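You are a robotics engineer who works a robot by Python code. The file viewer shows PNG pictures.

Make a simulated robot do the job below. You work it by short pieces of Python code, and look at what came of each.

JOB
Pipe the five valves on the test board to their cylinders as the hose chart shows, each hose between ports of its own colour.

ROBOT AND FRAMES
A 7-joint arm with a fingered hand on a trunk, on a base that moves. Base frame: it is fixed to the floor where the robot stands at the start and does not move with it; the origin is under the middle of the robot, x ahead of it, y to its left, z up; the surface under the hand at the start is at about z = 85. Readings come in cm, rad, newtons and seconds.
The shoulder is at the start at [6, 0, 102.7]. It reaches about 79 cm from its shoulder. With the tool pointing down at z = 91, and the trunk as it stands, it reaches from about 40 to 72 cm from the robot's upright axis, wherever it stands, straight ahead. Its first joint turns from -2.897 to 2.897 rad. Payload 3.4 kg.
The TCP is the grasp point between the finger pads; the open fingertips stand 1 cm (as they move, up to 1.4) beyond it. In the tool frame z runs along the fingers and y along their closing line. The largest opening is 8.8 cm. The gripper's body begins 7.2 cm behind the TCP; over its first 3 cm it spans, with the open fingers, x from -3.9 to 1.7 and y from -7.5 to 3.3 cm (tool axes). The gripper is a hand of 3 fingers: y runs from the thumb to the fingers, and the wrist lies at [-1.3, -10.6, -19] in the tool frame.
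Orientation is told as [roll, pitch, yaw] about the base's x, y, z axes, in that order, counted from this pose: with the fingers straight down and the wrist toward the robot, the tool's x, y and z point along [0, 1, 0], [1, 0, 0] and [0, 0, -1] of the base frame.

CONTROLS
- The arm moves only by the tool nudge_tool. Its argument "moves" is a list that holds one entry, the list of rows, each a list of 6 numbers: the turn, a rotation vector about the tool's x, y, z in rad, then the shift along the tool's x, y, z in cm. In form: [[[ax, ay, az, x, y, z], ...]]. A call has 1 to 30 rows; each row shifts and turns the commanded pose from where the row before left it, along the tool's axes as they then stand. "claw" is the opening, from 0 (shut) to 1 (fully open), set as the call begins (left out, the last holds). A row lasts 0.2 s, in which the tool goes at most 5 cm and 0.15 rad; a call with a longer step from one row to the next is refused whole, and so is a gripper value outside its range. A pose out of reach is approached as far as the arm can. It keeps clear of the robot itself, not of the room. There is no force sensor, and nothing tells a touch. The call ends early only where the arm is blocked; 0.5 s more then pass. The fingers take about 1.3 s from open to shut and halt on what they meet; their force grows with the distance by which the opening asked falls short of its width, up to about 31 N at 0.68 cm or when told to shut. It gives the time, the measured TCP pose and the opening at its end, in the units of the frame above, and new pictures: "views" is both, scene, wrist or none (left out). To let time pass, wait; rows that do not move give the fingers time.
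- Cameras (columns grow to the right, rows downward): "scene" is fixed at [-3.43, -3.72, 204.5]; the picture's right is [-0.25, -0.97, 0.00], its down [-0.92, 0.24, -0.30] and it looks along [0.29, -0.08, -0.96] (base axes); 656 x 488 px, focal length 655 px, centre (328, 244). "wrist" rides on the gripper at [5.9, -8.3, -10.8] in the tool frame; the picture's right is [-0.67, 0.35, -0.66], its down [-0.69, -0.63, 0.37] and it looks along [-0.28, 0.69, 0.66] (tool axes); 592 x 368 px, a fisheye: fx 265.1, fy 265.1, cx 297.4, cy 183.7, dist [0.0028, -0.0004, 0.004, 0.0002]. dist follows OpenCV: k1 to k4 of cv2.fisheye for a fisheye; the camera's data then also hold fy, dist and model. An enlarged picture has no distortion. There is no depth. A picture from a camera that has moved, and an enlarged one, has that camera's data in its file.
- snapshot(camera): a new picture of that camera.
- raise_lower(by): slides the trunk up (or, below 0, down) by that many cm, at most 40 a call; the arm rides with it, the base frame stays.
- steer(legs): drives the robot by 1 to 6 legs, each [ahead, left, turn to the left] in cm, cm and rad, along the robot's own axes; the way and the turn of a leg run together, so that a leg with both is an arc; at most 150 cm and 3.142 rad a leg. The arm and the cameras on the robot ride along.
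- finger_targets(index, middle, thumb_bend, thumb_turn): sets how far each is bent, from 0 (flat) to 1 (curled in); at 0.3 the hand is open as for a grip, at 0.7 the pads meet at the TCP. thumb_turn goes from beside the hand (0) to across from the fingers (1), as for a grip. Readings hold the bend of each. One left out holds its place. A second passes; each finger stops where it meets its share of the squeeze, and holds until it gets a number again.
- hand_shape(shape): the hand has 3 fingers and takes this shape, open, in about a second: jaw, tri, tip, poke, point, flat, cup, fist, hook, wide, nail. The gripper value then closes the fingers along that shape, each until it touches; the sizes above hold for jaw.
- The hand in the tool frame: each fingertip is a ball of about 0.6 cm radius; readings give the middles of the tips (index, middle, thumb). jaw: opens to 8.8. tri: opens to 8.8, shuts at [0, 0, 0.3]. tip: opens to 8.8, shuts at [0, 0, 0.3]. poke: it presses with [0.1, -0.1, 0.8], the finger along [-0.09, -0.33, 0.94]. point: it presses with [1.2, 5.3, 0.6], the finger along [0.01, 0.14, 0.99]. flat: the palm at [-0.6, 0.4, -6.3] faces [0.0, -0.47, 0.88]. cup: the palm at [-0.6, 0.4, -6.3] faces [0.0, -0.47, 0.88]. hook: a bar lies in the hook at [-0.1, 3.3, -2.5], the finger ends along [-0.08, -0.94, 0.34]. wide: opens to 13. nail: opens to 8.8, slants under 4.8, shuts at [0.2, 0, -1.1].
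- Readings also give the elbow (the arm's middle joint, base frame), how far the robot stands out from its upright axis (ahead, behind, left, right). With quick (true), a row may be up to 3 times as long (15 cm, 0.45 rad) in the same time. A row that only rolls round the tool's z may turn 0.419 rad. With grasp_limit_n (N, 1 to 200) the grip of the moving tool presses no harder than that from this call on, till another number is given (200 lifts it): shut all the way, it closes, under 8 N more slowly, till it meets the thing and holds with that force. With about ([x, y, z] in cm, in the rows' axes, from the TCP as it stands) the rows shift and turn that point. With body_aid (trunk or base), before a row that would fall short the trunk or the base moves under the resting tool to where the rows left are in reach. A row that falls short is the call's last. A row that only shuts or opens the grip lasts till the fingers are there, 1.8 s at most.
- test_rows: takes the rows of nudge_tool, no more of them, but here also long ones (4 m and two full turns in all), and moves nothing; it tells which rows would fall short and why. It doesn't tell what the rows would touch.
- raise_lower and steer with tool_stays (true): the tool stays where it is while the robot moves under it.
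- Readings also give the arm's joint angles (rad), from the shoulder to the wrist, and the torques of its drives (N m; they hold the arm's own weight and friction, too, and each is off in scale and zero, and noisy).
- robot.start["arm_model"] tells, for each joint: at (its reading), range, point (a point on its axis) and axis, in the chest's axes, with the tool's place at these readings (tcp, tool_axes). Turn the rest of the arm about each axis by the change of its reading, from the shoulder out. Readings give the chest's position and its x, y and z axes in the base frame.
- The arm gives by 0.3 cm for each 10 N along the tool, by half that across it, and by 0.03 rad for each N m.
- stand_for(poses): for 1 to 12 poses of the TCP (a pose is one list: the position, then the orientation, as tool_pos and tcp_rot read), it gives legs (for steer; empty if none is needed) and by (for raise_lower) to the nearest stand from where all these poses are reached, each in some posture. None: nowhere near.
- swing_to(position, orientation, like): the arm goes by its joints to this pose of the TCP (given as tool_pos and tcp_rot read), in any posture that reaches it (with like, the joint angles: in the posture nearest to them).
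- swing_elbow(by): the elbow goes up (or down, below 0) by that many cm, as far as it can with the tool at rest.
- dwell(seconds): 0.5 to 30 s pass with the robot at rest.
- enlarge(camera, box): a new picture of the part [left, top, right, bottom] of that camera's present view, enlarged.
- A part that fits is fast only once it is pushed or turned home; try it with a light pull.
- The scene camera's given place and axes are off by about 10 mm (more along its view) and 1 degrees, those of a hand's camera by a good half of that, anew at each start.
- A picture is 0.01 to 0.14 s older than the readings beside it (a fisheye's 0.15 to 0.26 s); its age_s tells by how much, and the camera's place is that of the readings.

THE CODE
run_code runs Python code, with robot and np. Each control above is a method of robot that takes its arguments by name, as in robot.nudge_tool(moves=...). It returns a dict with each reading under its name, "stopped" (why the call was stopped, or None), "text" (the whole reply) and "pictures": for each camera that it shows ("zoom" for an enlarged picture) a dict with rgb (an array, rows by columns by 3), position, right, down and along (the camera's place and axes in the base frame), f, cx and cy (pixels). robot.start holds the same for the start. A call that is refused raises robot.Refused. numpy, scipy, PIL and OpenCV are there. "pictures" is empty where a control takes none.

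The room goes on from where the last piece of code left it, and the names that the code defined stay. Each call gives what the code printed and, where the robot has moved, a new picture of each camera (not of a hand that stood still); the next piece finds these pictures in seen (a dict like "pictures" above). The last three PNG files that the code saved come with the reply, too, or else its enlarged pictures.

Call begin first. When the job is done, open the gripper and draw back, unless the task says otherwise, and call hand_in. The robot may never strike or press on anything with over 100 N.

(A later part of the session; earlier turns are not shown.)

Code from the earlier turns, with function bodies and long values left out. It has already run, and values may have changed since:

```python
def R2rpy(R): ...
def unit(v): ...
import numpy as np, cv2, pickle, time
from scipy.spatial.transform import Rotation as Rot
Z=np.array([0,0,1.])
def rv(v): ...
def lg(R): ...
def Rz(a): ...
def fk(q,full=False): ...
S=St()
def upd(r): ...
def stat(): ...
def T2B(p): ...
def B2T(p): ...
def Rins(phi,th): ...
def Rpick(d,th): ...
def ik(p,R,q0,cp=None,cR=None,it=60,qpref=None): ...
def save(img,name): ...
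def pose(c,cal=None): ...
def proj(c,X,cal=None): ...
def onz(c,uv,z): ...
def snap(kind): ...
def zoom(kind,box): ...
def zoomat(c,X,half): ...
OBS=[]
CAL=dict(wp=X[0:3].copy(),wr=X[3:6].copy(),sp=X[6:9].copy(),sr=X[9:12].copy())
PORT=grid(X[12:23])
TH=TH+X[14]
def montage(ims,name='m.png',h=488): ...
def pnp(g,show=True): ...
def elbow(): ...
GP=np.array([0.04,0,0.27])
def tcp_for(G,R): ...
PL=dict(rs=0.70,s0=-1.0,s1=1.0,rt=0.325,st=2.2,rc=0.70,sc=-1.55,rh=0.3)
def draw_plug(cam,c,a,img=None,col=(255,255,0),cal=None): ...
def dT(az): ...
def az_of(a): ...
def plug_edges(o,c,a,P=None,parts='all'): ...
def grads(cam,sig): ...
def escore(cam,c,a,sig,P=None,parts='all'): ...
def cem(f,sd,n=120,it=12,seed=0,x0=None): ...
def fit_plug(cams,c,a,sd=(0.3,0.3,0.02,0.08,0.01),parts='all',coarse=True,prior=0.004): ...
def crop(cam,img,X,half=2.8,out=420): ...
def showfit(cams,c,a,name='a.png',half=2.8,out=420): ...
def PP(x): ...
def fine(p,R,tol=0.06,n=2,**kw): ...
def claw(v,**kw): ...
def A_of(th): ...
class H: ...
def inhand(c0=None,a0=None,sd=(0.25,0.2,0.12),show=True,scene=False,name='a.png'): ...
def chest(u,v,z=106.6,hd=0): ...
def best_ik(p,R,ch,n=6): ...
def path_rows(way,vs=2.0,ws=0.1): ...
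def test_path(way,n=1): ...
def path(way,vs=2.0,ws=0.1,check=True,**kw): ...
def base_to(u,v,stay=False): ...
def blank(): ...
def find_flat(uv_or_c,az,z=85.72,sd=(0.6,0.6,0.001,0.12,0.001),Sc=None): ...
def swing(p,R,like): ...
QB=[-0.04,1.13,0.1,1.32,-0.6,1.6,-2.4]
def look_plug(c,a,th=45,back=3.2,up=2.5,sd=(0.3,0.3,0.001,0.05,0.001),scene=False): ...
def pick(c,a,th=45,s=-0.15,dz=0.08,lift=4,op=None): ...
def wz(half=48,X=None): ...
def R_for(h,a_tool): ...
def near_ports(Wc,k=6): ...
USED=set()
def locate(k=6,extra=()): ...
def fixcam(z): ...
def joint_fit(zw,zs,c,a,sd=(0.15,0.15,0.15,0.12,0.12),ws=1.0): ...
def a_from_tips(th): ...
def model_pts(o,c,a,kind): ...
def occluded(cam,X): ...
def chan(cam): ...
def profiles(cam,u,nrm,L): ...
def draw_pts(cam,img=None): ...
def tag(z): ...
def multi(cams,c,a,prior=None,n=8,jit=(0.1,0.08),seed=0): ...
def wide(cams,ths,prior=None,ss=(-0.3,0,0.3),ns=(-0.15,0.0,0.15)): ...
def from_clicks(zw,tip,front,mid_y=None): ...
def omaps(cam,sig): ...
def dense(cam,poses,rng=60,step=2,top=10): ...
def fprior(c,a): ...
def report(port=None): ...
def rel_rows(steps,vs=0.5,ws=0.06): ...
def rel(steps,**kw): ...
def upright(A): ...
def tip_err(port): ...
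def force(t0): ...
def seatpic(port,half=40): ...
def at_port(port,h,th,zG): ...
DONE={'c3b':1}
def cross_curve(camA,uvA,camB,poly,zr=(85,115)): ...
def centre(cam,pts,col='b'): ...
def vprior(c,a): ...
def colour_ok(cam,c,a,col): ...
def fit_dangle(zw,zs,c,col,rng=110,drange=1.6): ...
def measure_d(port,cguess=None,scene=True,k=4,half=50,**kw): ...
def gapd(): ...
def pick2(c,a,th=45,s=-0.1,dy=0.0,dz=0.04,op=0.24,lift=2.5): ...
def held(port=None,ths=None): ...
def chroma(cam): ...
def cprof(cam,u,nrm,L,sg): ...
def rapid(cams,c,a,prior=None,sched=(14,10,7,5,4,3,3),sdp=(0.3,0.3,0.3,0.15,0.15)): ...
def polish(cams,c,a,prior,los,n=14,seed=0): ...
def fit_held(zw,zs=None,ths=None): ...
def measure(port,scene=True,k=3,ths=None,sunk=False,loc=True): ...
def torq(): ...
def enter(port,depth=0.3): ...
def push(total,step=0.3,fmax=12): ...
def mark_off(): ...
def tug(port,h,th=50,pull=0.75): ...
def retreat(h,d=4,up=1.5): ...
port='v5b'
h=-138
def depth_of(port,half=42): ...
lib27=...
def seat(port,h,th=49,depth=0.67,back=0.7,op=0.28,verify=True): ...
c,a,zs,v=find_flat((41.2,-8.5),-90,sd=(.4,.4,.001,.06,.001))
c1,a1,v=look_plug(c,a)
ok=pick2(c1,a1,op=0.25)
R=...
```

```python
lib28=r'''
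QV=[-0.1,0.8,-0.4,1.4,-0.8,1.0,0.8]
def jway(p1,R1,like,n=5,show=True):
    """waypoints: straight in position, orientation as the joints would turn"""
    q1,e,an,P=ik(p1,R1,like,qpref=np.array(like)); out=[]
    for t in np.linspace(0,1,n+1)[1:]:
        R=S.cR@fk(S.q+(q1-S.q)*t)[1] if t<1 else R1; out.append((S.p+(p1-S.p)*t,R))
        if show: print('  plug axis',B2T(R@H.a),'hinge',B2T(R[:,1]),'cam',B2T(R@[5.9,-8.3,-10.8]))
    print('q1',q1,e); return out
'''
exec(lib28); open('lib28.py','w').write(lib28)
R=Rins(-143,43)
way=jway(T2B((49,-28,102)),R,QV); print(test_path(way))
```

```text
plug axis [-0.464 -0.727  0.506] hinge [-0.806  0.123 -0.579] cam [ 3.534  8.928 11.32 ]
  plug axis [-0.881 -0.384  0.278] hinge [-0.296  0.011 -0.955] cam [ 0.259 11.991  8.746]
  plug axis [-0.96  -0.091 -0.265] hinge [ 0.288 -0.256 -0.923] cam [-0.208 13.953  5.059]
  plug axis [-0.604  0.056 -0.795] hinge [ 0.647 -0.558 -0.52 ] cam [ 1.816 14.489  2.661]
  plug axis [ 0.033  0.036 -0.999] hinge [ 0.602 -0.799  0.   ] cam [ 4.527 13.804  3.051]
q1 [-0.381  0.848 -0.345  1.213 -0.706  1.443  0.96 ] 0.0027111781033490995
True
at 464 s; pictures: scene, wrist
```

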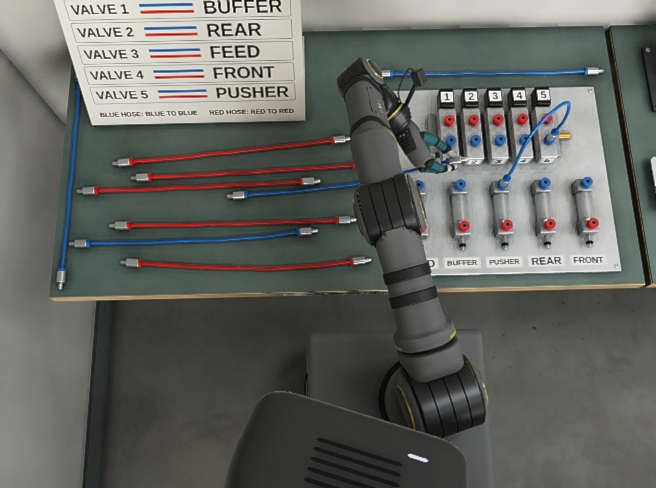

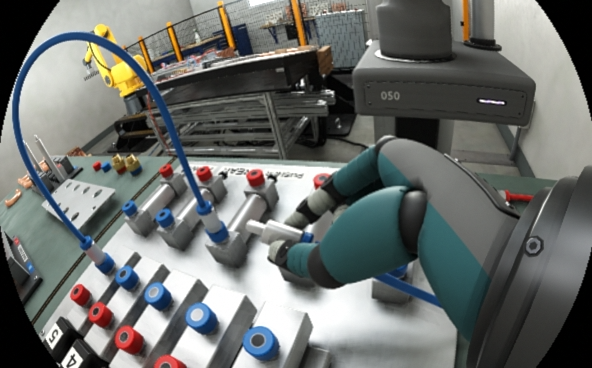

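```python
def sim(way,q,ch,n=4):
    p,R=ch[0]+ch[1]@fk(q)[0],ch[1]@fk(q)[1]
    for p1,R1 in way:
        w=lg(R.T@R1); worst=0
        for t in np.linspace(0,1,n+1)[1:]:
            q,e,a,P=ik(p+(p1-p)*t,R@rv(w*t),q,*ch,it=30); worst=max(worst,e+a*20)
        p,R=p1,R1; print(B2T(p1),'q',q,'err %.2f'%worst,'elbow',B2T(P[3]),'wrist',B2T(P[5]))
    return q
R1=Rpick(unit(dT(-75)+Z*0.7),45)
q=sim([(T2B((40,-16,118)),R1),(T2B((32,-14,133)),R1)],S.q,(S.cp,S.cR))
ch=chest(-18,-58,111)
R2=Rpick(dT(-35),45); R3=Rins(35,40)
q=sim([(T2B((18,-46,120)),Rpick(unit(dT(-45)+Z*0.5),45)),(T2B((24,-46,110)),R2),(T2B((36,-51,102)),R3),(tcp_for(PORT['c5b']+Z*1.5,R3),R3)],q,ch)
```

```text
[ 40. -16. 118.] q [-1.093  0.9   -0.931  1.281 -0.542  2.007 -2.854] err 1.92 elbow [ 15.501  -2.143 126.004] wrist [ 45.33    5.031 120.062]
[ 32. -14. 133.] q [-1.455  0.696 -1.297  1.26  -0.748  2.007 -3.002] err 11.37 elbow [  8.378  -3.185 130.829] wrist [ 37.336   7.522 135.65 ]
[ 18. -46. 120.] q [-1.771  0.517 -1.068  1.703 -0.666  1.898 -2.849] err 0.01 elbow [-11.822 -43.442 132.852] wrist [ 12.466 -25.501 124.806]
[ 24. -46. 110.] q [-1.067  0.399 -0.37   1.678 -0.652  1.669 -3.002] err 0.12 elbow [ -4.521 -47.213 133.773] wrist [ 18.344 -29.119 122.533]
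[ 36. -51. 102.] q [ 0.855  0.751  0.85   1.647  0.594  1.009 -2.999] err 0.02 elbow [  2.769 -71.02  128.498] wrist [ 30.824 -67.549 115.179]
[ 41.749 -53.589  92.343] q [ 0.796  1.26   0.963  1.258  0.146  1.002 -2.879] err 0.02 elbow [  7.84  -74.226 117.104] wrist [ 36.572 -70.138 105.517]
at 464 s; pictures: none, as the robot has not moved
```

```python
R1=Rpick(unit(dT(-10)+Z*0.8),45)
q=sim([(T2B((42,-18,112)),Rpick(unit(dT(-50)+Z*0.5),45)),(T2B((42,-14,125)),R1),(T2B((36,-11,133)),R1)],S.q,(S.cp,S.cR))
ch=chest(-20,-56,111); print(B2T(ch[0]+ch[1]@fk(q)[0]))
R3=Rins(30,40)
q=sim([(T2B((22,-46,120)),Rpick(unit(dT(-10)+Z*0.4),45)),(T2B((28,-48,108)),Rins(-30,100)),(T2B((36,-51,102)),R3),(tcp_for(PORT['c5b']+Z*1.5,R3),R3)],q,ch)
print(Rins(-30,100)@A_of(40),B2T(Rins(-30,100)@A_of(40)))
```

```text
[ 42. -18. 112.] q [-0.791  0.501 -0.254  1.73  -0.943  1.753 -2.596] err 0.00 elbow [ 14.52   -9.759 132.681] wrist [ 38.272   2.904 116.805]
[ 42. -14. 125.] q [-0.969 -0.105 -0.225  2.172 -1.517  1.534 -2.71 ] err 0.00 elbow [  3.981 -20.    137.701] wrist [ 25.118  -0.275 125.841]
[ 36. -11. 133.] q [-1.005 -0.251 -0.039  2.049 -1.443  1.762 -2.957] err 0.01 elbow [  1.431 -22.773 137.534] wrist [ 19.117   2.723 133.84 ]
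[ 19.022 -46.839 132.58 ]
[ 22. -46. 120.] q [-0.96  -0.066 -0.092  2.104 -1.221  1.566 -2.902] err 0.01 elbow [-12.692 -54.861 137.233] wrist [  6.165 -32.46  126.316]
[ 28. -48. 108.] q [-2.405 -0.819 -1.957  1.193 -2.862 -1.434 -3.002] err 36.87 elbow [  2.957 -67.071 127.849] wrist [ 33.318 -60.069 130.229]
[ 36. -51. 102.] q [-2.862 -1.466 -2.566  0.035 -2.862 -1.938 -3.002] err 59.18 elbow [ 11.763 -61.476 110.878] wrist [ 41.012 -71.175 116.066]
[ 41.741 -53.576  92.343] q [-2.862 -1.466 -2.475  0.035 -2.857 -1.546 -3.002] err 67.59 elbow [ 11.814 -61.228 111.059] wrist [ 41.028 -71.097 116.125]
[-0.644  0.579 -0.5  ] [-0.75   0.433 -0.5  ]
at 464 s; pictures: none, as the robot has not moved
```

```python
R1=Rpick(unit(dT(-45)+Z*0.15),45)
way1=[(T2B((42,-20,112)),R1),(T2B((40,-16,126)),R1),(T2B((34,-15,133)),R1)]
q=sim(way1,S.q,(S.cp,S.cR))
ch=chest(-20,-56,111); print(B2T(ch[0]+ch[1]@fk(q)[0]))
R3=Rins(25,36)
q=sim([(T2B((22,-50,120)),R1),(T2B((36,-52,102)),R3),(tcp_for(PORT['c5b']+Z*1.5,R3),R3)],q,ch,n=8)
for t in (0.25,0.5,0.75): Rt=R1@rv(lg(R1.T@R3)*t); print(B2T(Rt@A_of(36)),B2T(Rt[:,1]))
print(test_path(way1))
```

```text
[ 42. -20. 112.] q [-0.6    0.32  -0.118  1.786 -0.888  1.644 -2.893] err 0.00 elbow [ 12.694 -13.99  135.093] wrist [ 38.154  -1.191 122.267]
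[ 40. -16. 126.] q [-0.389  0.225  0.261  1.455 -0.996  2.007 -3.002] err 3.53 elbow [ 11.061 -15.843 136.09 ] wrist [ 36.143   2.795 136.309]
[ 34. -15. 133.] q [-0.548  0.091  0.198  1.363 -1.004  2.007 -3.002] err 12.04 elbow [  7.57  -16.518 137.073] wrist [ 30.132   3.925 144.114]
[ 21.416 -48.958 132.966]
[ 22. -50. 120.] q [-0.537  0.252  0.144  1.596 -0.897  1.968 -2.965] err 0.01 elbow [ -5.767 -50.633 135.394] wrist [ 18.156 -31.192 130.267]
[ 36. -52. 102.] q [ 1.029  0.834  1.003  1.705  0.556  0.824 -2.988] err 0.02 elbow [ -0.871 -72.146 127.147] wrist [ 27.227 -67.773 114.189]
[ 41.721 -53.567  92.33 ] q [ 0.965  1.451  1.231  1.337 -0.192  0.816 -2.687] err 0.02 elbow [  3.522 -75.568 112.993] wrist [ 32.947 -69.339 104.511]
[ 0.405 -0.911 -0.071] [-0.863 -0.356 -0.358]
[ 0.147 -0.845 -0.514] [-0.857  0.151 -0.493]
[-0.007 -0.499 -0.866] [-0.689  0.63  -0.358]
TEST: would fall short: row 6, 7 (row 6: joint 6, 7 at its end (1 is at the shoulder); short by 3.8 cm and 0.0 rad; another posture of the arm reaches the last pose; with body_aid the robot looks for a place from which the rows are in reach)
fingertips at the last pose, as now bent (base frame): [[29.3, -22.6, 132.8], [27.9, -18.0, 135.3], [31.0, -21.4, 132.9]]
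False
at 464 s; pictures: scene, wrist
```

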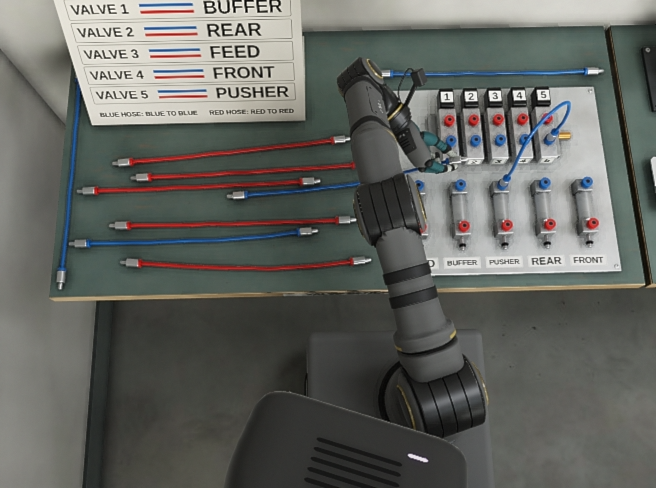

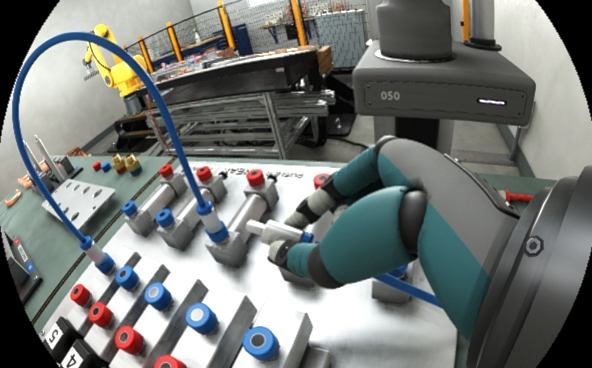

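```python
lib29=r'''
def Rside(az,el,th,sg=1):
    """plug axis toward azimuth az at elevation el, hinge in the hose's vertical plane; sg=1: hose on the index side"""
    a=dT(az)*np.cos(np.radians(el))+Z*np.sin(np.radians(el)); n=dT(az+90*sg); c,s=np.cos(np.radians(th)),np.sin(np.radians(th))
    x=c*a-s*n; z=s*a+c*n; return np.array([x,np.cross(z,x),z]).T
'''
exec(lib29); open('lib29.py','w').write(lib29)
print(np.abs(Rside(-90,-90,45)-Rins(0,45)).max())
way1=[(T2B((42,-20,108)),Rside(-85,15,40)),(T2B((42,-16,124)),Rside(-80,25,40)),(T2B((38,-14,133)),Rside(-80,30,40))]
q=sim(way1,S.q,(S.cp,S.cR))
ch=chest(-22,-56,111); print(B2T(ch[0]+ch[1]@fk(q)[0]))
q=sim([(T2B((22,-50,118)),Rside(-70,0,40)),(T2B((30,-51,108)),Rside(-65,-45,40)),(T2B((38,-52,100)),Rside(-65,-85,40)),(tcp_for(PORT['c5b']+Z*1.5,R3),Rins(25,40))],q,ch,n=6)
print(test_path(way1))
```

```text
8.326672684688674e-17
[ 42. -20. 108.] q [-0.916  0.103 -0.38   2.375 -1.468  0.993 -0.992] err 0.00 elbow [  7.608 -16.21  137.021] wrist [ 26.978  -5.792 114.821]
[ 42. -16. 124.] q [-0.986 -0.174 -0.289  2.16  -1.375  1.294 -1.559] err 0.00 elbow [  3.125 -21.645 137.672] wrist [ 25.628  -2.224 128.033]
[ 38. -14. 133.] q [-1.003 -0.281 -0.143  2.016 -1.346  1.531 -1.815] err 0.00 elbow [  1.287 -23.635 137.421] wrist [ 21.577   0.059 135.586]
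[ 19.036 -49.829 132.578]
[ 22. -50. 118.] q [-0.96  -0.362 -0.312  2.285 -1.143  0.951 -1.558] err 0.00 elbow [-18.59  -61.708 136.534] wrist [  4.597 -42.321 128.591]
[ 30. -51. 108.] q [-1.729 -0.316 -1.563  2.061 -0.073  0.473 -2.482] err 0.00 elbow [-11.262 -63.489 135.776] wrist [ 16.782 -55.149 124.798]
[ 38. -52. 100.] q [-2.129 -1.226 -1.814  1.493 -0.276  0.807 -2.424] err 0.01 elbow [  0.016 -75.315 119.031] wrist [ 29.525 -66.32  114.042]
[ 41.721 -53.567  92.33 ] q [-2.291 -1.466 -1.901  1.157 -0.252  0.915 -2.587] err 0.01 elbow [  3.654 -73.469 112.628] wrist [ 33.746 -68.963 105.507]
True
at 464 s; pictures: scene, wrist
```

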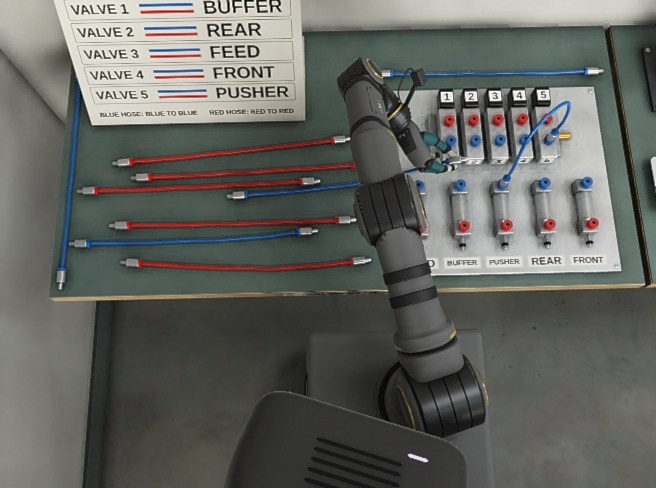

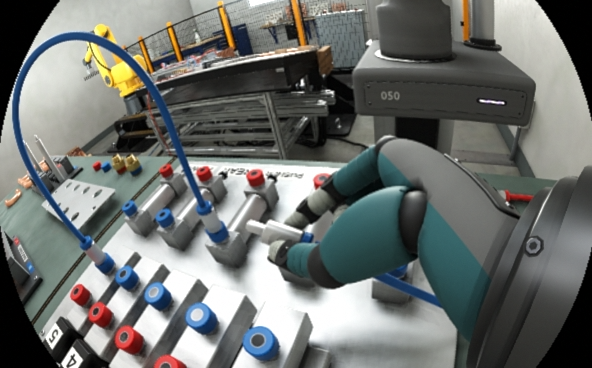

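```python
path(way1,vs=2.0,ws=0.1)
base_to(-23,-20); base_to(-23,-60); stat(); print(B2T(S.p),S.tips[[0,2]].ravel())
held(); save(H.img,'a.png')
```

```text
t 476.8 p [  6.42 -56.71 132.84] rpy [2.268, 1.045, -1.6] w 0.83 q [-1.025 -0.281 -0.164  2.016 -1.353  1.532 -1.817] chest [-35.06 -54.08 111.43] base [-35.02, -53.99, -0.215]
[ 17.989 -54.163 132.84 ] [ 0.1   0.94  0.28  0.11 -1.    0.3 ]
t477 score 0.79/0.00 th 40.0 ay -0.06 c [-0.156 -0.056  0.743] dtip -0.00 axis [ 0.149 -0.819  0.555]
at 477 s; pictures: scene, wrist, a.png
```

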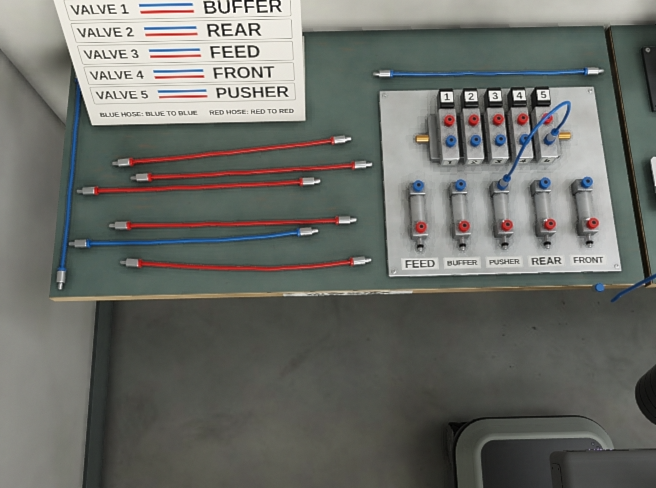

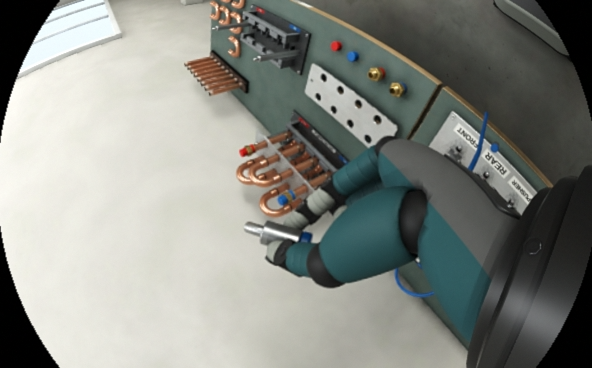

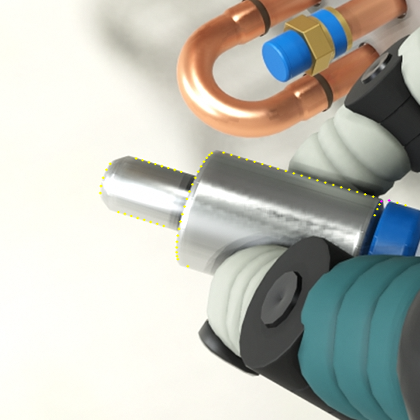

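```python
lib30=r'''
def mkcam(pic,kind):
    M=Rot.from_matrix(np.array([pic['right'],pic['down'],pic['along']]).T).as_matrix(); p,R=S.p.copy(),S.R.copy()
    if kind=='wrist': R=M@MC.T; p=np.array(pic['position'])-R@PC
    return dict(kind=kind,M0=M,c0=np.array(pic['position']),f=pic['f'],cx=pic['cx'],cy=pic['cy'],fish=pic.get('model')=='fisheye',dist=pic.get('dist'),rgb=pic['rgb'],p=p,R=R)
def held(port=None,ths=None):
    Wc=snap('wrist'); z=zoomat(Wc,Wc['p']+Wc['R']@(H.c+0.8*H.a),46); H.p,H.R,H.cj=z['p'].copy(),z['R'].copy(),CAL
    H.zw=tag(z); fit_held(z,None,ths); report(port)
'''
cs=[list(g.values())[0][0] for g in OBS]
PC=np.mean([c['R'].T@(c['c0']-c['p']) for c in cs],0); MC=Rot.from_matrix([c['R'].T@c['M0'] for c in cs]).mean().as_matrix(); print(PC,np.std([c['R'].T@(c['c0']-c['p']) for c in cs],0))
exec(lib30); open('lib30.py','w').write(lib30); pickle.dump((CAL,PORT,TH,PC,MC),open('cal.pkl','wb'))
H.c=np.array([0.16,0.0,0.36])
th=40
way=[(T2B((17,-52,118)),Rside(-55,10,th)),(T2B((20,-49,106)),Rside(-42,-20,th))]
path(way,vs=1.5,ws=0.08); base_to(-14,-66,stay=True)
R=Rins(48,th)
way=[(T2B((31,-50,102)),Rside(-42,-55,th)),(tcp_for(PORT['c5b']+Z*5,R),R)]
path(way,vs=1.2,ws=0.07); print(S.q,elbow(),S.tips[[0,2]].ravel())
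upd(robot.dwell(seconds=1)); measure('c5b'); save(H.img,'a.png')
```

```text
[  5.927  -8.304 -10.894] [0.086 0.112 0.069]
[-2.747 -1.473 -2.138  0.489  0.019  1.513 -2.831] [  9.159 -68.403 112.39 ] [ 0.29 -0.52  0.   -0.6   0.21  0.  ]
pnp n 4 rms 0.17 true-read [ 0.133 -0.045  0.042] rot [ 0.     0.003 -0.003]
t494 score 0.42/0.19 th 32.2 ay -0.07 c [-0.682 -0.109  0.189] dtip 0.04 axis [-0.044 -0.144 -0.989] tip-port [0.562 0.013 3.388]
at 495 s; pictures: scene, wrist, a.png
```

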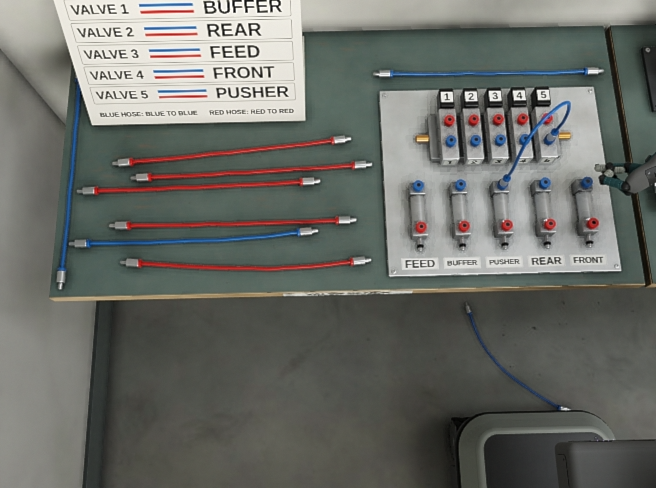

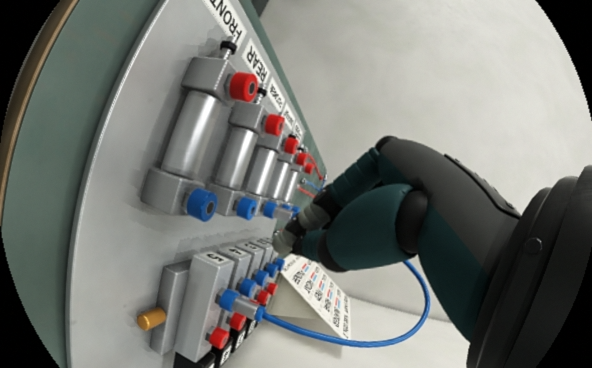

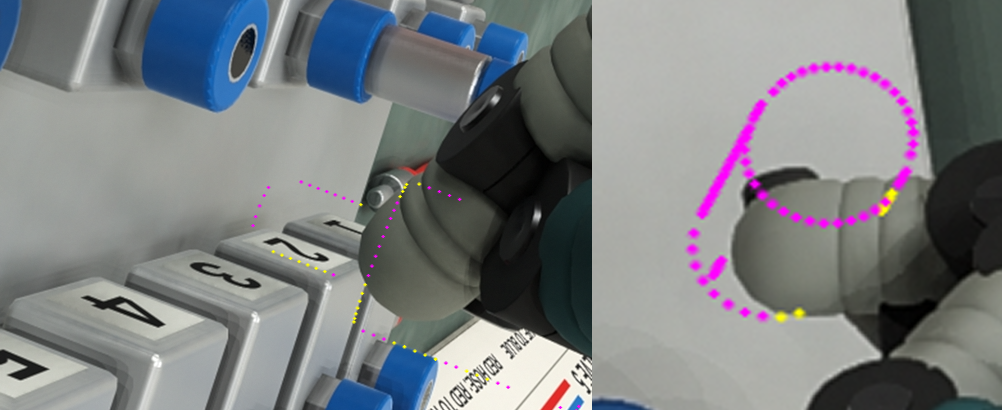

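```python
claw(0.3); path([(T2B((30,-56,112)),Rins(10,50))],vs=2.5)
Sc=snap('scene'); SCAM=Sc
for uv in [(468,310),(490,350),(520,382),(563,408),(560,413),(460,420),(612,420)]: print(uv,B2T(onz(Sc,uv,0.7)))
z1=zoom('scene',[510,365,620,447]); z2=zoom('scene',[425,280,535,362]); montage([z1['rgb'],z2['rgb']],'a.png',440); stat(); print(S.r['stands out'],S.r['trunk travel left (down, up)'])
```

```text
(468, 310) [ 34.447 -49.264   0.7  ]
(490, 350) [ 21.867 -54.995   0.7  ]
(520, 382) [ 12.016 -63.203   0.7  ]
(563, 408) [  4.07  -75.303   0.7  ]
(560, 413) [  2.642 -74.226   0.7  ]
(460, 420) [  1.329 -44.117   0.7  ]
(612, 420) [  0.254 -89.508   0.7  ]
t 500.5 p [ 17.75 -60.74 111.95] rpy [-0.695, 0.0, 1.536] w 2.57 q [-1.796 -0.522 -1.717  1.827  0.387  0.799 -2.272] chest [-33.88 -55.04 111.27] base [-33.43, -55.13, -0.214]
[53.2, 27.3, 27.3, 26.9] [-58.6, 0.4]
at 500 s; pictures: scene, wrist, a.png
```

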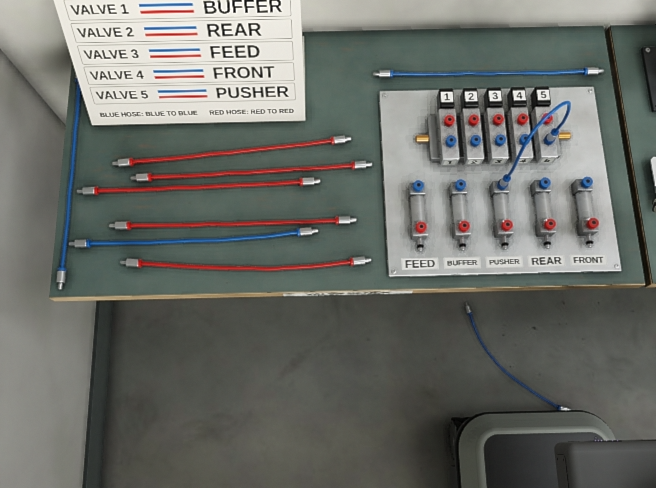

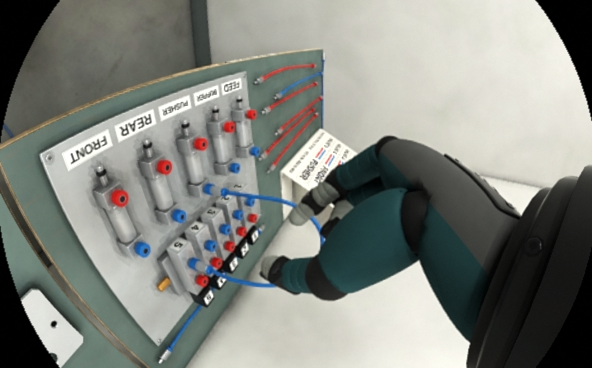

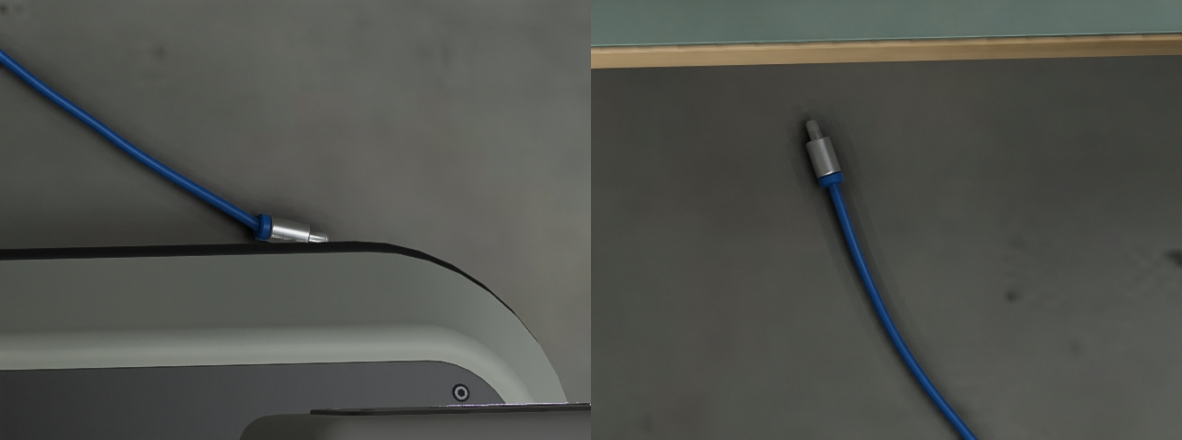

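```python
base_to(-29,-60.8); base_to(-26,-22)
upd(robot.steer(legs=[[0,0,-np.pi/2]])); stat()
Sc=snap('scene'); SCAM=Sc
c,a,zs,v=find_flat((4.0,-75.6),-97,z=0.72,sd=(.8,.8,.001,.15,.001)); showfit([zs],c,a,half=4)
R=Rpick(a,40)
for u,v in [(-8,-25),(-8,-30),(-10,-35),(-5,-22)]:
    o=best_ik(tcp_for(c,R),R,chest(u,v,54,-90)); print(u,v,len(o),*((round(o[0][0],2),o[0][1],B2T(o[0][2][3]),B2T(o[0][2][5])) if o else ()))
print(robot.stand_for(poses=[list(map(float,np.r_[tcp_for(c,R),R2rpy(R)])),list(map(float,np.r_[tcp_for(c+Z*10-4*a,R),R2rpy(R)]))])['text'])
```

```text
t 508.6 p [-35.31 -67.96 111.97] rpy [-0.695, 0.001, -0.031] w 2.57 q [-1.799 -0.522 -1.719  1.826  0.386  0.799 -2.271] chest [-30.03 -16.32 111.34] base [-29.94, -16.49, -1.778]
plug [  4.214 -75.397   0.72 ] az -94.4 score 0.45
-8 -25 5 0.09 [-0.683  1.966 -0.077  0.711 -1.125  0.969 -2.771] [  6.084 -48.842  40.84 ] [ 15.775 -62.862  14.646]
-8 -30 5 0.21 [-0.677  1.85   0.062  1.017 -1.362  1.005 -2.517] [  7.22  -54.695  43.562] [ 15.781 -62.867  14.64 ]
-10 -35 5 0.24 [-0.935  1.815 -0.074  1.135 -1.085  0.922 -2.449] [  9.464 -55.778  44.411] [ 15.783 -62.869  14.639]
-5 -22 5 0.05 [-0.504  2.009  0.074  0.614 -1.369  0.993 -2.829] [  5.88  -47.309  39.888] [ 15.772 -62.857  14.649]
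legs: None
by: None
at 509 s; pictures: scene, wrist, a.png
```

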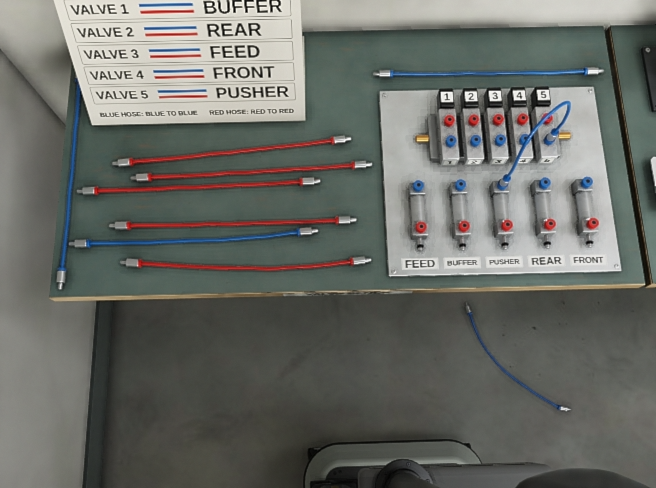

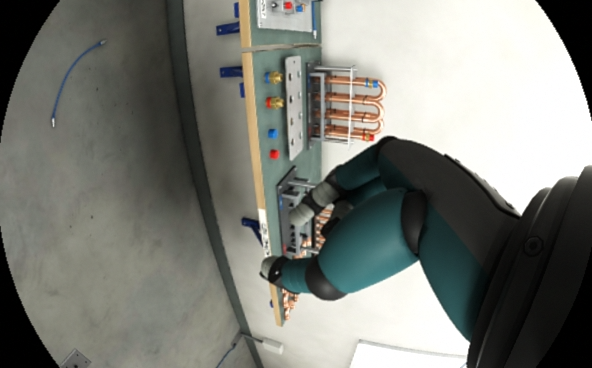

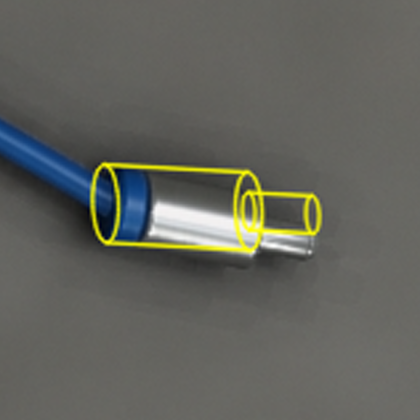

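```python
a=dT(-102); c=T2B([4.05,-75.5,0.72])
def sf(poses): 
    r=robot.stand_for(poses=[list(map(float,np.r_[p,R2rpy(R)])) for p,R in poses]); return r.get('legs'),r.get('by')
for th in (40,20,0):
    for z in (0,3,10,20):
        R=Rpick(a,th); print(th,z,sf([(tcp_for(c+Z*z,R),R)]))
R=Rpick(-a,0); print(sf([(tcp_for(c,R),R)]))
```

```text
40 0 (None, None)
40 3 ([[15.0, 30.0, 0.0], [0.0, 0.0, 0.262]], -50.0)
40 10 ([[15.0, 30.0, 0.0], [0.0, 0.0, 0.262]], -50.0)
40 20 ([[15.0, 15.0, 0.0]], -50.0)
20 0 ([[22.5, 22.5, 0.0], [0.0, 0.0, 0.262]], -50.0)
20 3 ([[22.5, 22.5, 0.0], [0.0, 0.0, 0.262]], -50.0)
20 10 ([[15.0, 22.5, 0.0]], -50.0)
20 20 ([[15.0, 15.0, 0.0]], -50.0)
0 0 ([[22.5, 30.0, 0.0], [0.0, 0.0, 0.262]], -50.0)
0 3 ([[22.5, 30.0, 0.0], [0.0, 0.0, 0.262]], -50.0)
0 10 ([[22.5, 22.5, 0.0]], -50.0)
0 20 ([[22.5, 22.5, 0.0]], -40.0)
([[22.5, 7.5, 0.0], [0.0, 0.0, 0.524]], -50.0)
at 509 s; pictures: scene, wrist
```

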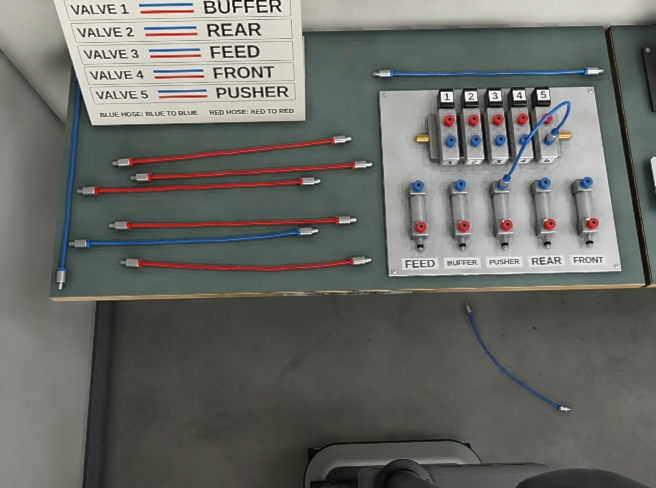

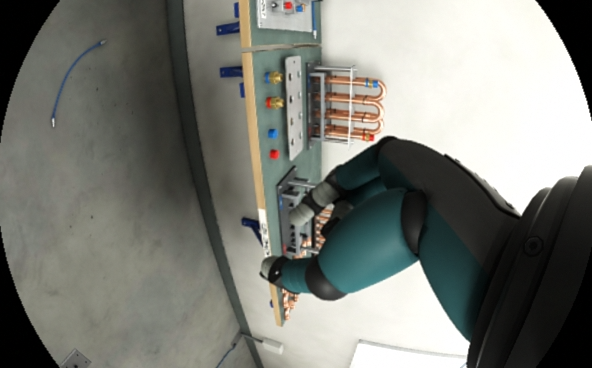

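```python
lib31=r'''
def drive(u,v):
    b=B2T(S.cp); hd=np.arctan2(S.cR[1,0],S.cR[0,0]); d=Rz(-hd)@T2B([u-b[0],v-b[1],0]); upd(robot.steer(legs=[[float(d[0]),float(d[1]),0.0]]))
'''
exec(lib31); open('lib31.py','w').write(lib31)
R=Rpick(a,35)
upd(robot.raise_lower(by=-30)); upd(robot.raise_lower(by=-27.5)); stat()
swing(T2B((-10,-68,40)),R,[-0.6,0.9,0,1.7,-1.0,1.0,-2.4])
drive(-12,-31); stat(); print(B2T(S.p))
print(test_path([(tcp_for(c+Z*12-3*a,R),R),(tcp_for(c+Z*2.5-3*a,R),R),(tcp_for(c,R),R)]))
```

```text
t 516.7 p [-35.34 -67.88  54.57] rpy [-0.695, 0.001, -0.03] w 2.57 q [-1.801 -0.524 -1.721  1.827  0.384  0.798 -2.271] chest [-29.97 -16.3   54.04] base [-29.94, -16.49, -1.776]
swing q [-0.52   0.592  0.284  1.759 -0.976  1.374 -3.012] elbow [-16.446 -42.715  73.83 ]
t 521.9 p [-12.08 -76.35  39.98] rpy [0.61, -0.002, 2.724] w 2.58 q [-0.518  0.59   0.286  1.758 -0.976  1.374 -3.014] chest [-18.08 -28.13  53.76] base [-18.38, -27.99, -1.78]
[  3.942 -77.199  39.98 ]
True
at 522 s; pictures: scene, wrist
```

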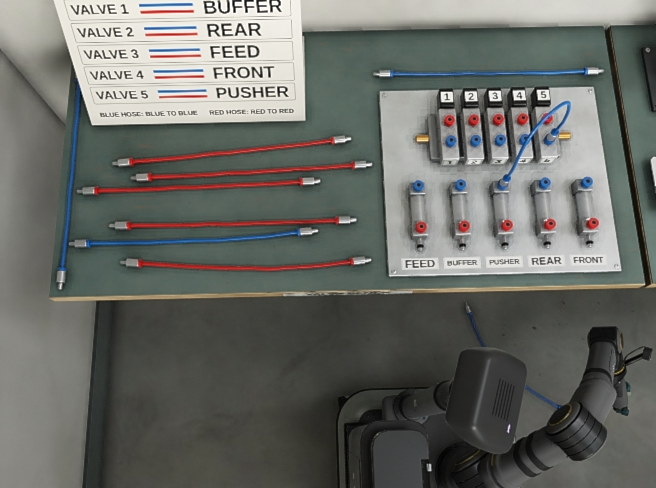

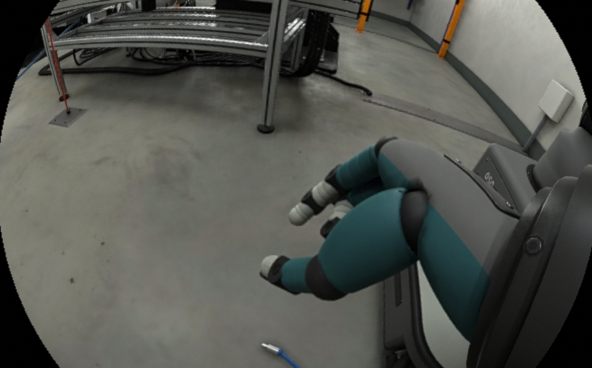

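```python
path([(tcp_for(c+Z*8-7*a,R),R)],vs=2.5)
Wc=snap('wrist'); zA=zoomat(Wc,c,48); cA,aA,v,x=fit_plug([zA],c,a,sd=(.6,.6,.001,.1,.001),prior=0.002); print(B2T(cA),az_of(aA),v)
c1,a1,v=look_plug(cA,aA,th=38,back=3.0,up=2.8)
Wc=snap('wrist'); zB=zoomat(Wc,c1,48); H.col='b'
for zc in (zA,zB):
    o=pose(zc)[0]; cc,aa,vv=polish([zc],c1 if zc is zB else cA,a1,lambda c,a:np.array([a[2]/0.02]),unit(c1-o)); print('by size',B2T(cc),vv)
print(S.q); montage([crop(zA,draw_plug(zA,cA,aA),cA),H.look],'a.png',400)
```

```text
[  3.859 -75.173   0.72 ] -98.26388389396836 0.4785291237186158
wrist fit [  3.873 -75.268   0.72 ] az -96.0 el -0.0 score 0.42 shift [ 0.092  0.027  0.     0.04  -0.   ]
by size [  3.759 -75.281   0.445] 0.44056247751798006
by size [  3.837 -75.341   0.736] 0.369027597847364
[-0.782  1.712  0.124  1.154 -1.206  1.084 -2.503]
at 527 s; pictures: scene, wrist, a.png
```

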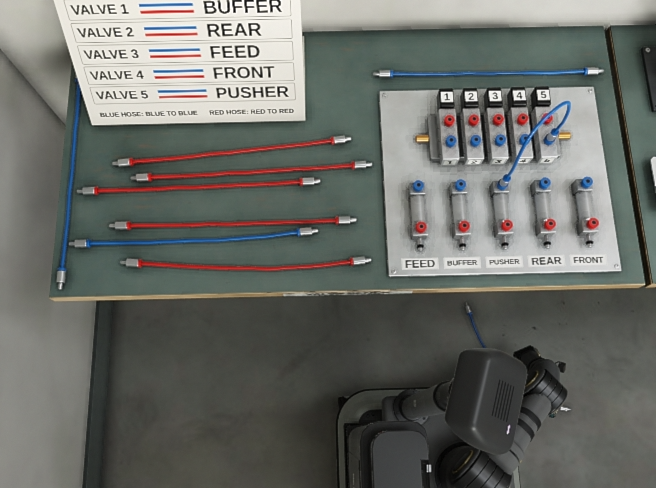

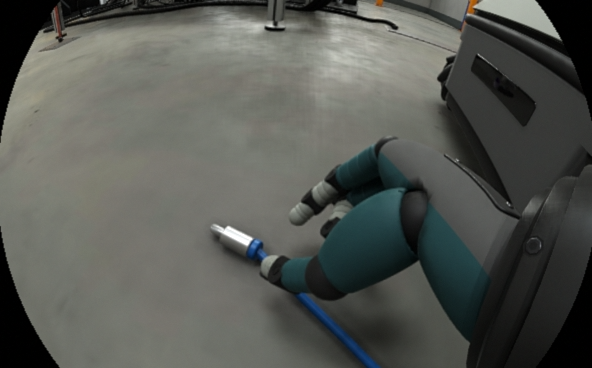

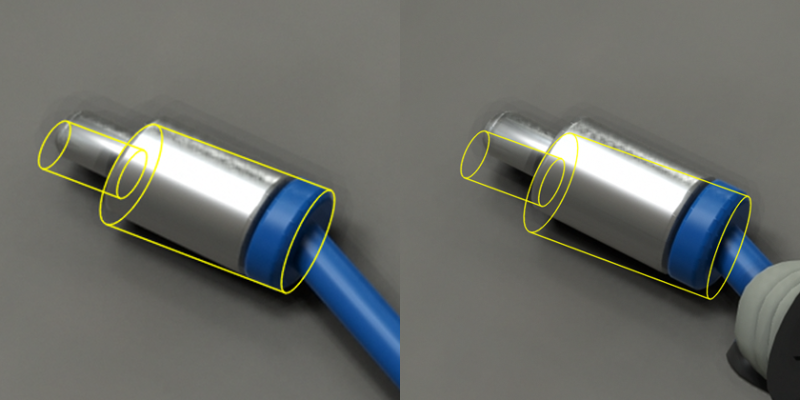

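```python
lib32=r'''
def fit_flat(cam,c,a,daz=24,rng=70,zsd=0.02,esd=0.01):
    z0=c[2]; az=az_of(a); pr=lambda c,a:np.array([(c[2]-z0)/zsd,a[2]/esd]); out=[]
    for v,cc,aa in dense(cam,[(c,dT(az+d)) for d in np.arange(-daz,daz+1,2)],rng=rng,step=2 if cam['kind']=='wrist' else 1,top=8):
        cc=onz(cam,proj(cam,cc),z0); o=rapid([cam],cc,aa,pr,sched=(7,5,4,3,3)); out.append((o[2]+0.2*colour_ok(cam,o[0],o[1],H.col),o))
    c,a,v=max(out,key=lambda b:b[0])[1]; c,a,v=rapid([cam],c,a,pr,sched=(4,3)); return c,a,v
def find_flat(uv,az,z=85.72,daz=24,rng=40):
    c=T2B([uv[0],uv[1],z]); zs=zoomat(SCAM,c,55); c1,a1,v=fit_flat(zs,c,dT(az),daz,rng)
    print('plug',B2T(c1),'az %.1f'%az_of(a1),'score %.2f'%v); H.find=crop(zs,draw_pts(zs),c1,4.5,400); return c1,dT(az_of(a1)),zs,v
def look_plug(c,a,th=45,back=3.0,up=2.7,daz=14):
    R=Rpick(a,th); path([(tcp_for(c+Z*up-back*a,R),R)],vs=1.5)
    Wc=snap('wrist'); z=zoomat(Wc,c,48); z['tips']=S.tips.copy()
    c1,a1,v=fit_flat(z,c,a,daz); print('wrist fit',B2T(c1),'az %.1f'%az_of(a1),'score %.2f'%v,'shift',B2T(c1-c))
    H.look=crop(z,draw_pts(z),c1+0.3*a1,3.0,400); return c1,dT(az_of(a1)),v
'''
exec(lib32); open('lib32.py','w').write(lib32)
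for zc in (zA,zB):
    cc,aa,v=fit_flat(zc,c1,a1); print(B2T(cc),az_of(aa),v); cc,aa,v=fit_flat(zc,cc,aa,daz=4,zsd=0.5); print(' free z',B2T(cc),az_of(aa),v)
c1,a1,v=look_plug(c1,dT(-103),th=38); save(H.look,'a.png')
```

```text
[  3.878 -75.133   0.719] -102.91109830206294 0.50776140262495
 free z [  3.789 -75.151   0.779] -102.69129327649424 0.6054508985825597
[  3.647 -75.28    0.718] -102.50096283900633 0.6259665364958142
 free z [  3.616 -75.299   0.664] -102.45024510146331 0.636346585449409
wrist fit [  3.713 -75.15    0.723] az -102.6 score 0.59 shift [-0.16   0.118  0.003]
at 528 s; pictures: scene, wrist, a.png
```

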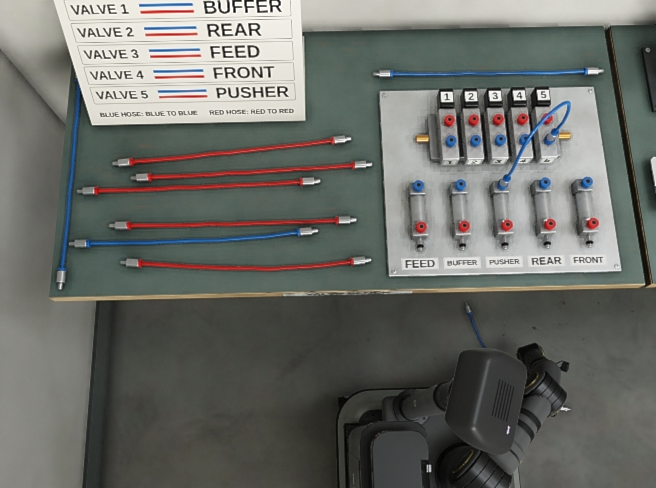

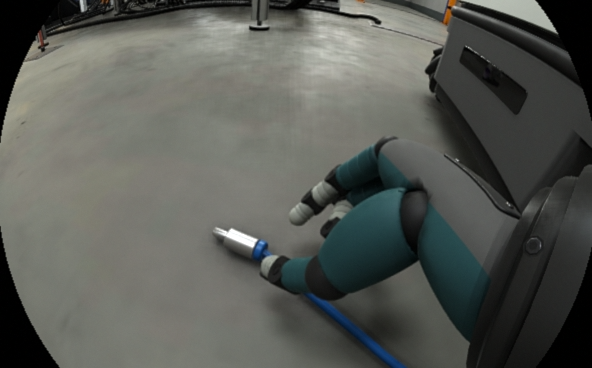

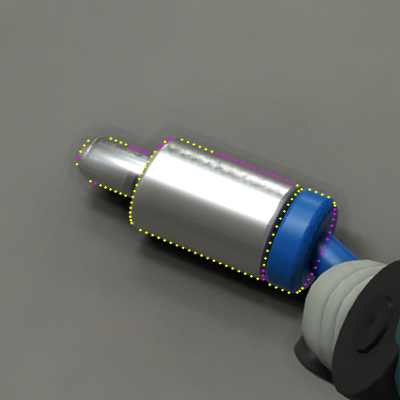

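```python
ok=pick2(c1,a1,th=40,dz=0.0,op=0.28)
if ok:
    held(); i0=H.img
    way=[(T2B((4,-78,12)),Rpick(unit(dT(-110)+Z*0.2),40)),(T2B((4,-82,28)),Rside(-150,25,40)),(T2B((2,-84,50)),Rside(-165,35,40))]
    path(way,vs=1.2,ws=0.07); held(); print(S.q,S.tips[[0,2]].ravel()); montage([i0,H.img],'a.png',400)
```

```text
go err [ 0.03 -0.1  -0.42] 0.008674455416835869
pick err [ 0.016 -0.098  0.125] tip gaps 3.23 2.07 1.88 mid [0.045 0.055 0.375]
t535 score 0.79/0.00 th 40.2 ay -0.01 c [0.043 0.129 0.205] dtip 0.00 axis [-0.203 -0.979 -0.002]
t545 score 0.77/0.00 th 39.4 ay -0.03 c [0.191 0.118 0.142] dtip 0.00 axis [-0.778 -0.2    0.596]
[-0.634  0.583  0.11   1.88  -1.635  1.323 -1.162] [ 0.15  1.11  0.5   0.13 -0.94  0.14]
at 546 s; pictures: scene, wrist, a.png
```

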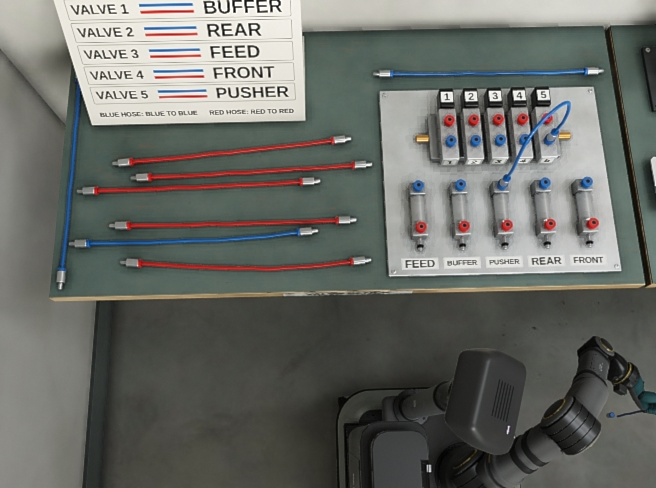

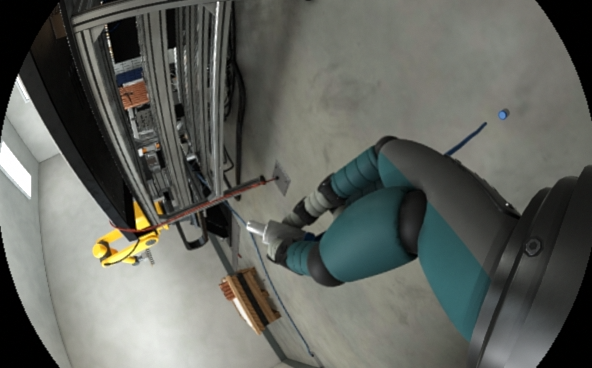

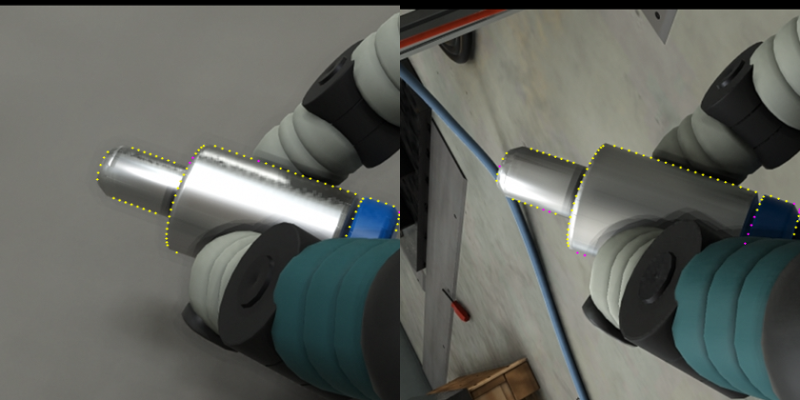

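```python
drive(-20,-12)
upd(robot.raise_lower(by=30)); upd(robot.raise_lower(by=26.5)); print(B2T(S.p),S.tips[[0,2]].ravel())
p=B2T(S.p); path([(T2B((p[0]-4,p[1]+3,137)),S.R)],vs=1.5); print(B2T(S.p),S.q)
drive(-20,2)
hd=np.arctan2(S.cR[1,0],S.cR[0,0]); upd(robot.steer(legs=[[0,0,float(TH-hd)]])); upd(robot.dwell(seconds=3)); stat(); print(B2T(S.p),S.tips[[0,2]].ravel())
held(); save(H.img,'a.png')
```

```text
[ -6.355 -64.675 106.55 ] [ 0.15  1.11  0.5   0.13 -0.94  0.14]
[-10.543 -61.828 136.9  ] [-0.565 -0.007  0.127  1.614 -1.363  1.326 -2.047]
t 573.8 p [ 31.69   4.87 136.94] rpy [2.263, 0.968, -1.522] w 0.29 q [-0.565 -0.007  0.127  1.613 -1.363  1.326 -2.047] chest [-19.23   6.03 109.9 ] base [-18.91, 5.86, -0.21]
[ 30.002  11.307 136.94 ] [ 0.03  1.09  0.42  0.04 -0.9   0.29]
t574 score 0.73/0.00 th 40.2 ay -0.02 c [0.063 0.166 0.248] dtip 0.00 axis [ 0.217 -0.786  0.579]
at 574 s; pictures: scene, wrist, a.png
```

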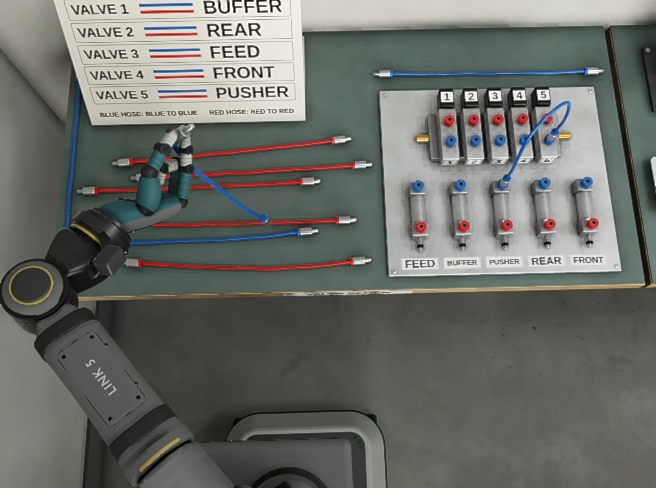

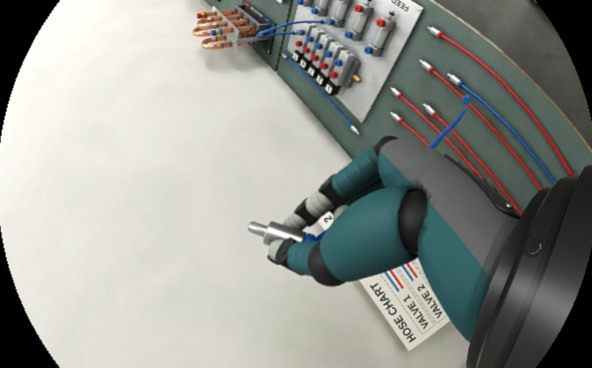

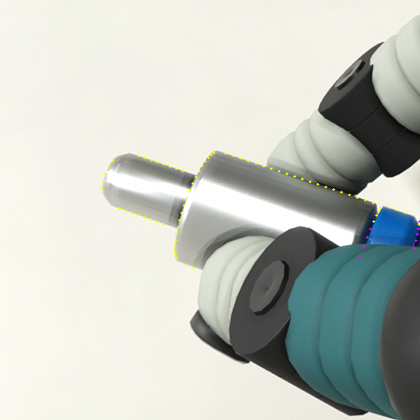

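```python
base_to(-10,2); p=B2T(S.p)
R=Rside(-88,35,40)
path([(T2B((40.8,22,134)),R)],vs=1.0); upd(robot.dwell(seconds=2))
way=[(T2B((40.8,21,127)),R),(T2B((40.8,8,119)),Rside(-90,30,40)),(T2B((40.8,-4,106)),Rside(-90,20,40))]
path(way,vs=1.3); print(S.q)
way=[(T2B((40.9,-9,97)),Rpick(unit(dT(-90)+Z*0.15),40)),(T2B((41,-10.5,88)),Rpick(dT(-90),40))]
base_to(-4,2,stay=True); print(B2T(S.cp))
path(way,vs=1.2,ws=0.09); print(S.q,S.tips[[0,2]].ravel())
```

```text
[-0.347  0.288 -0.044  2.196 -1.632  0.993 -1.011]
[ -4.163   2.004 109.99 ]
[ 0.016  1.045  0.037  1.25  -0.553  1.628 -2.676] [ 0.07  1.01  0.48  0.12 -0.87  0.22]
at 599 s; pictures: scene, wrist
```

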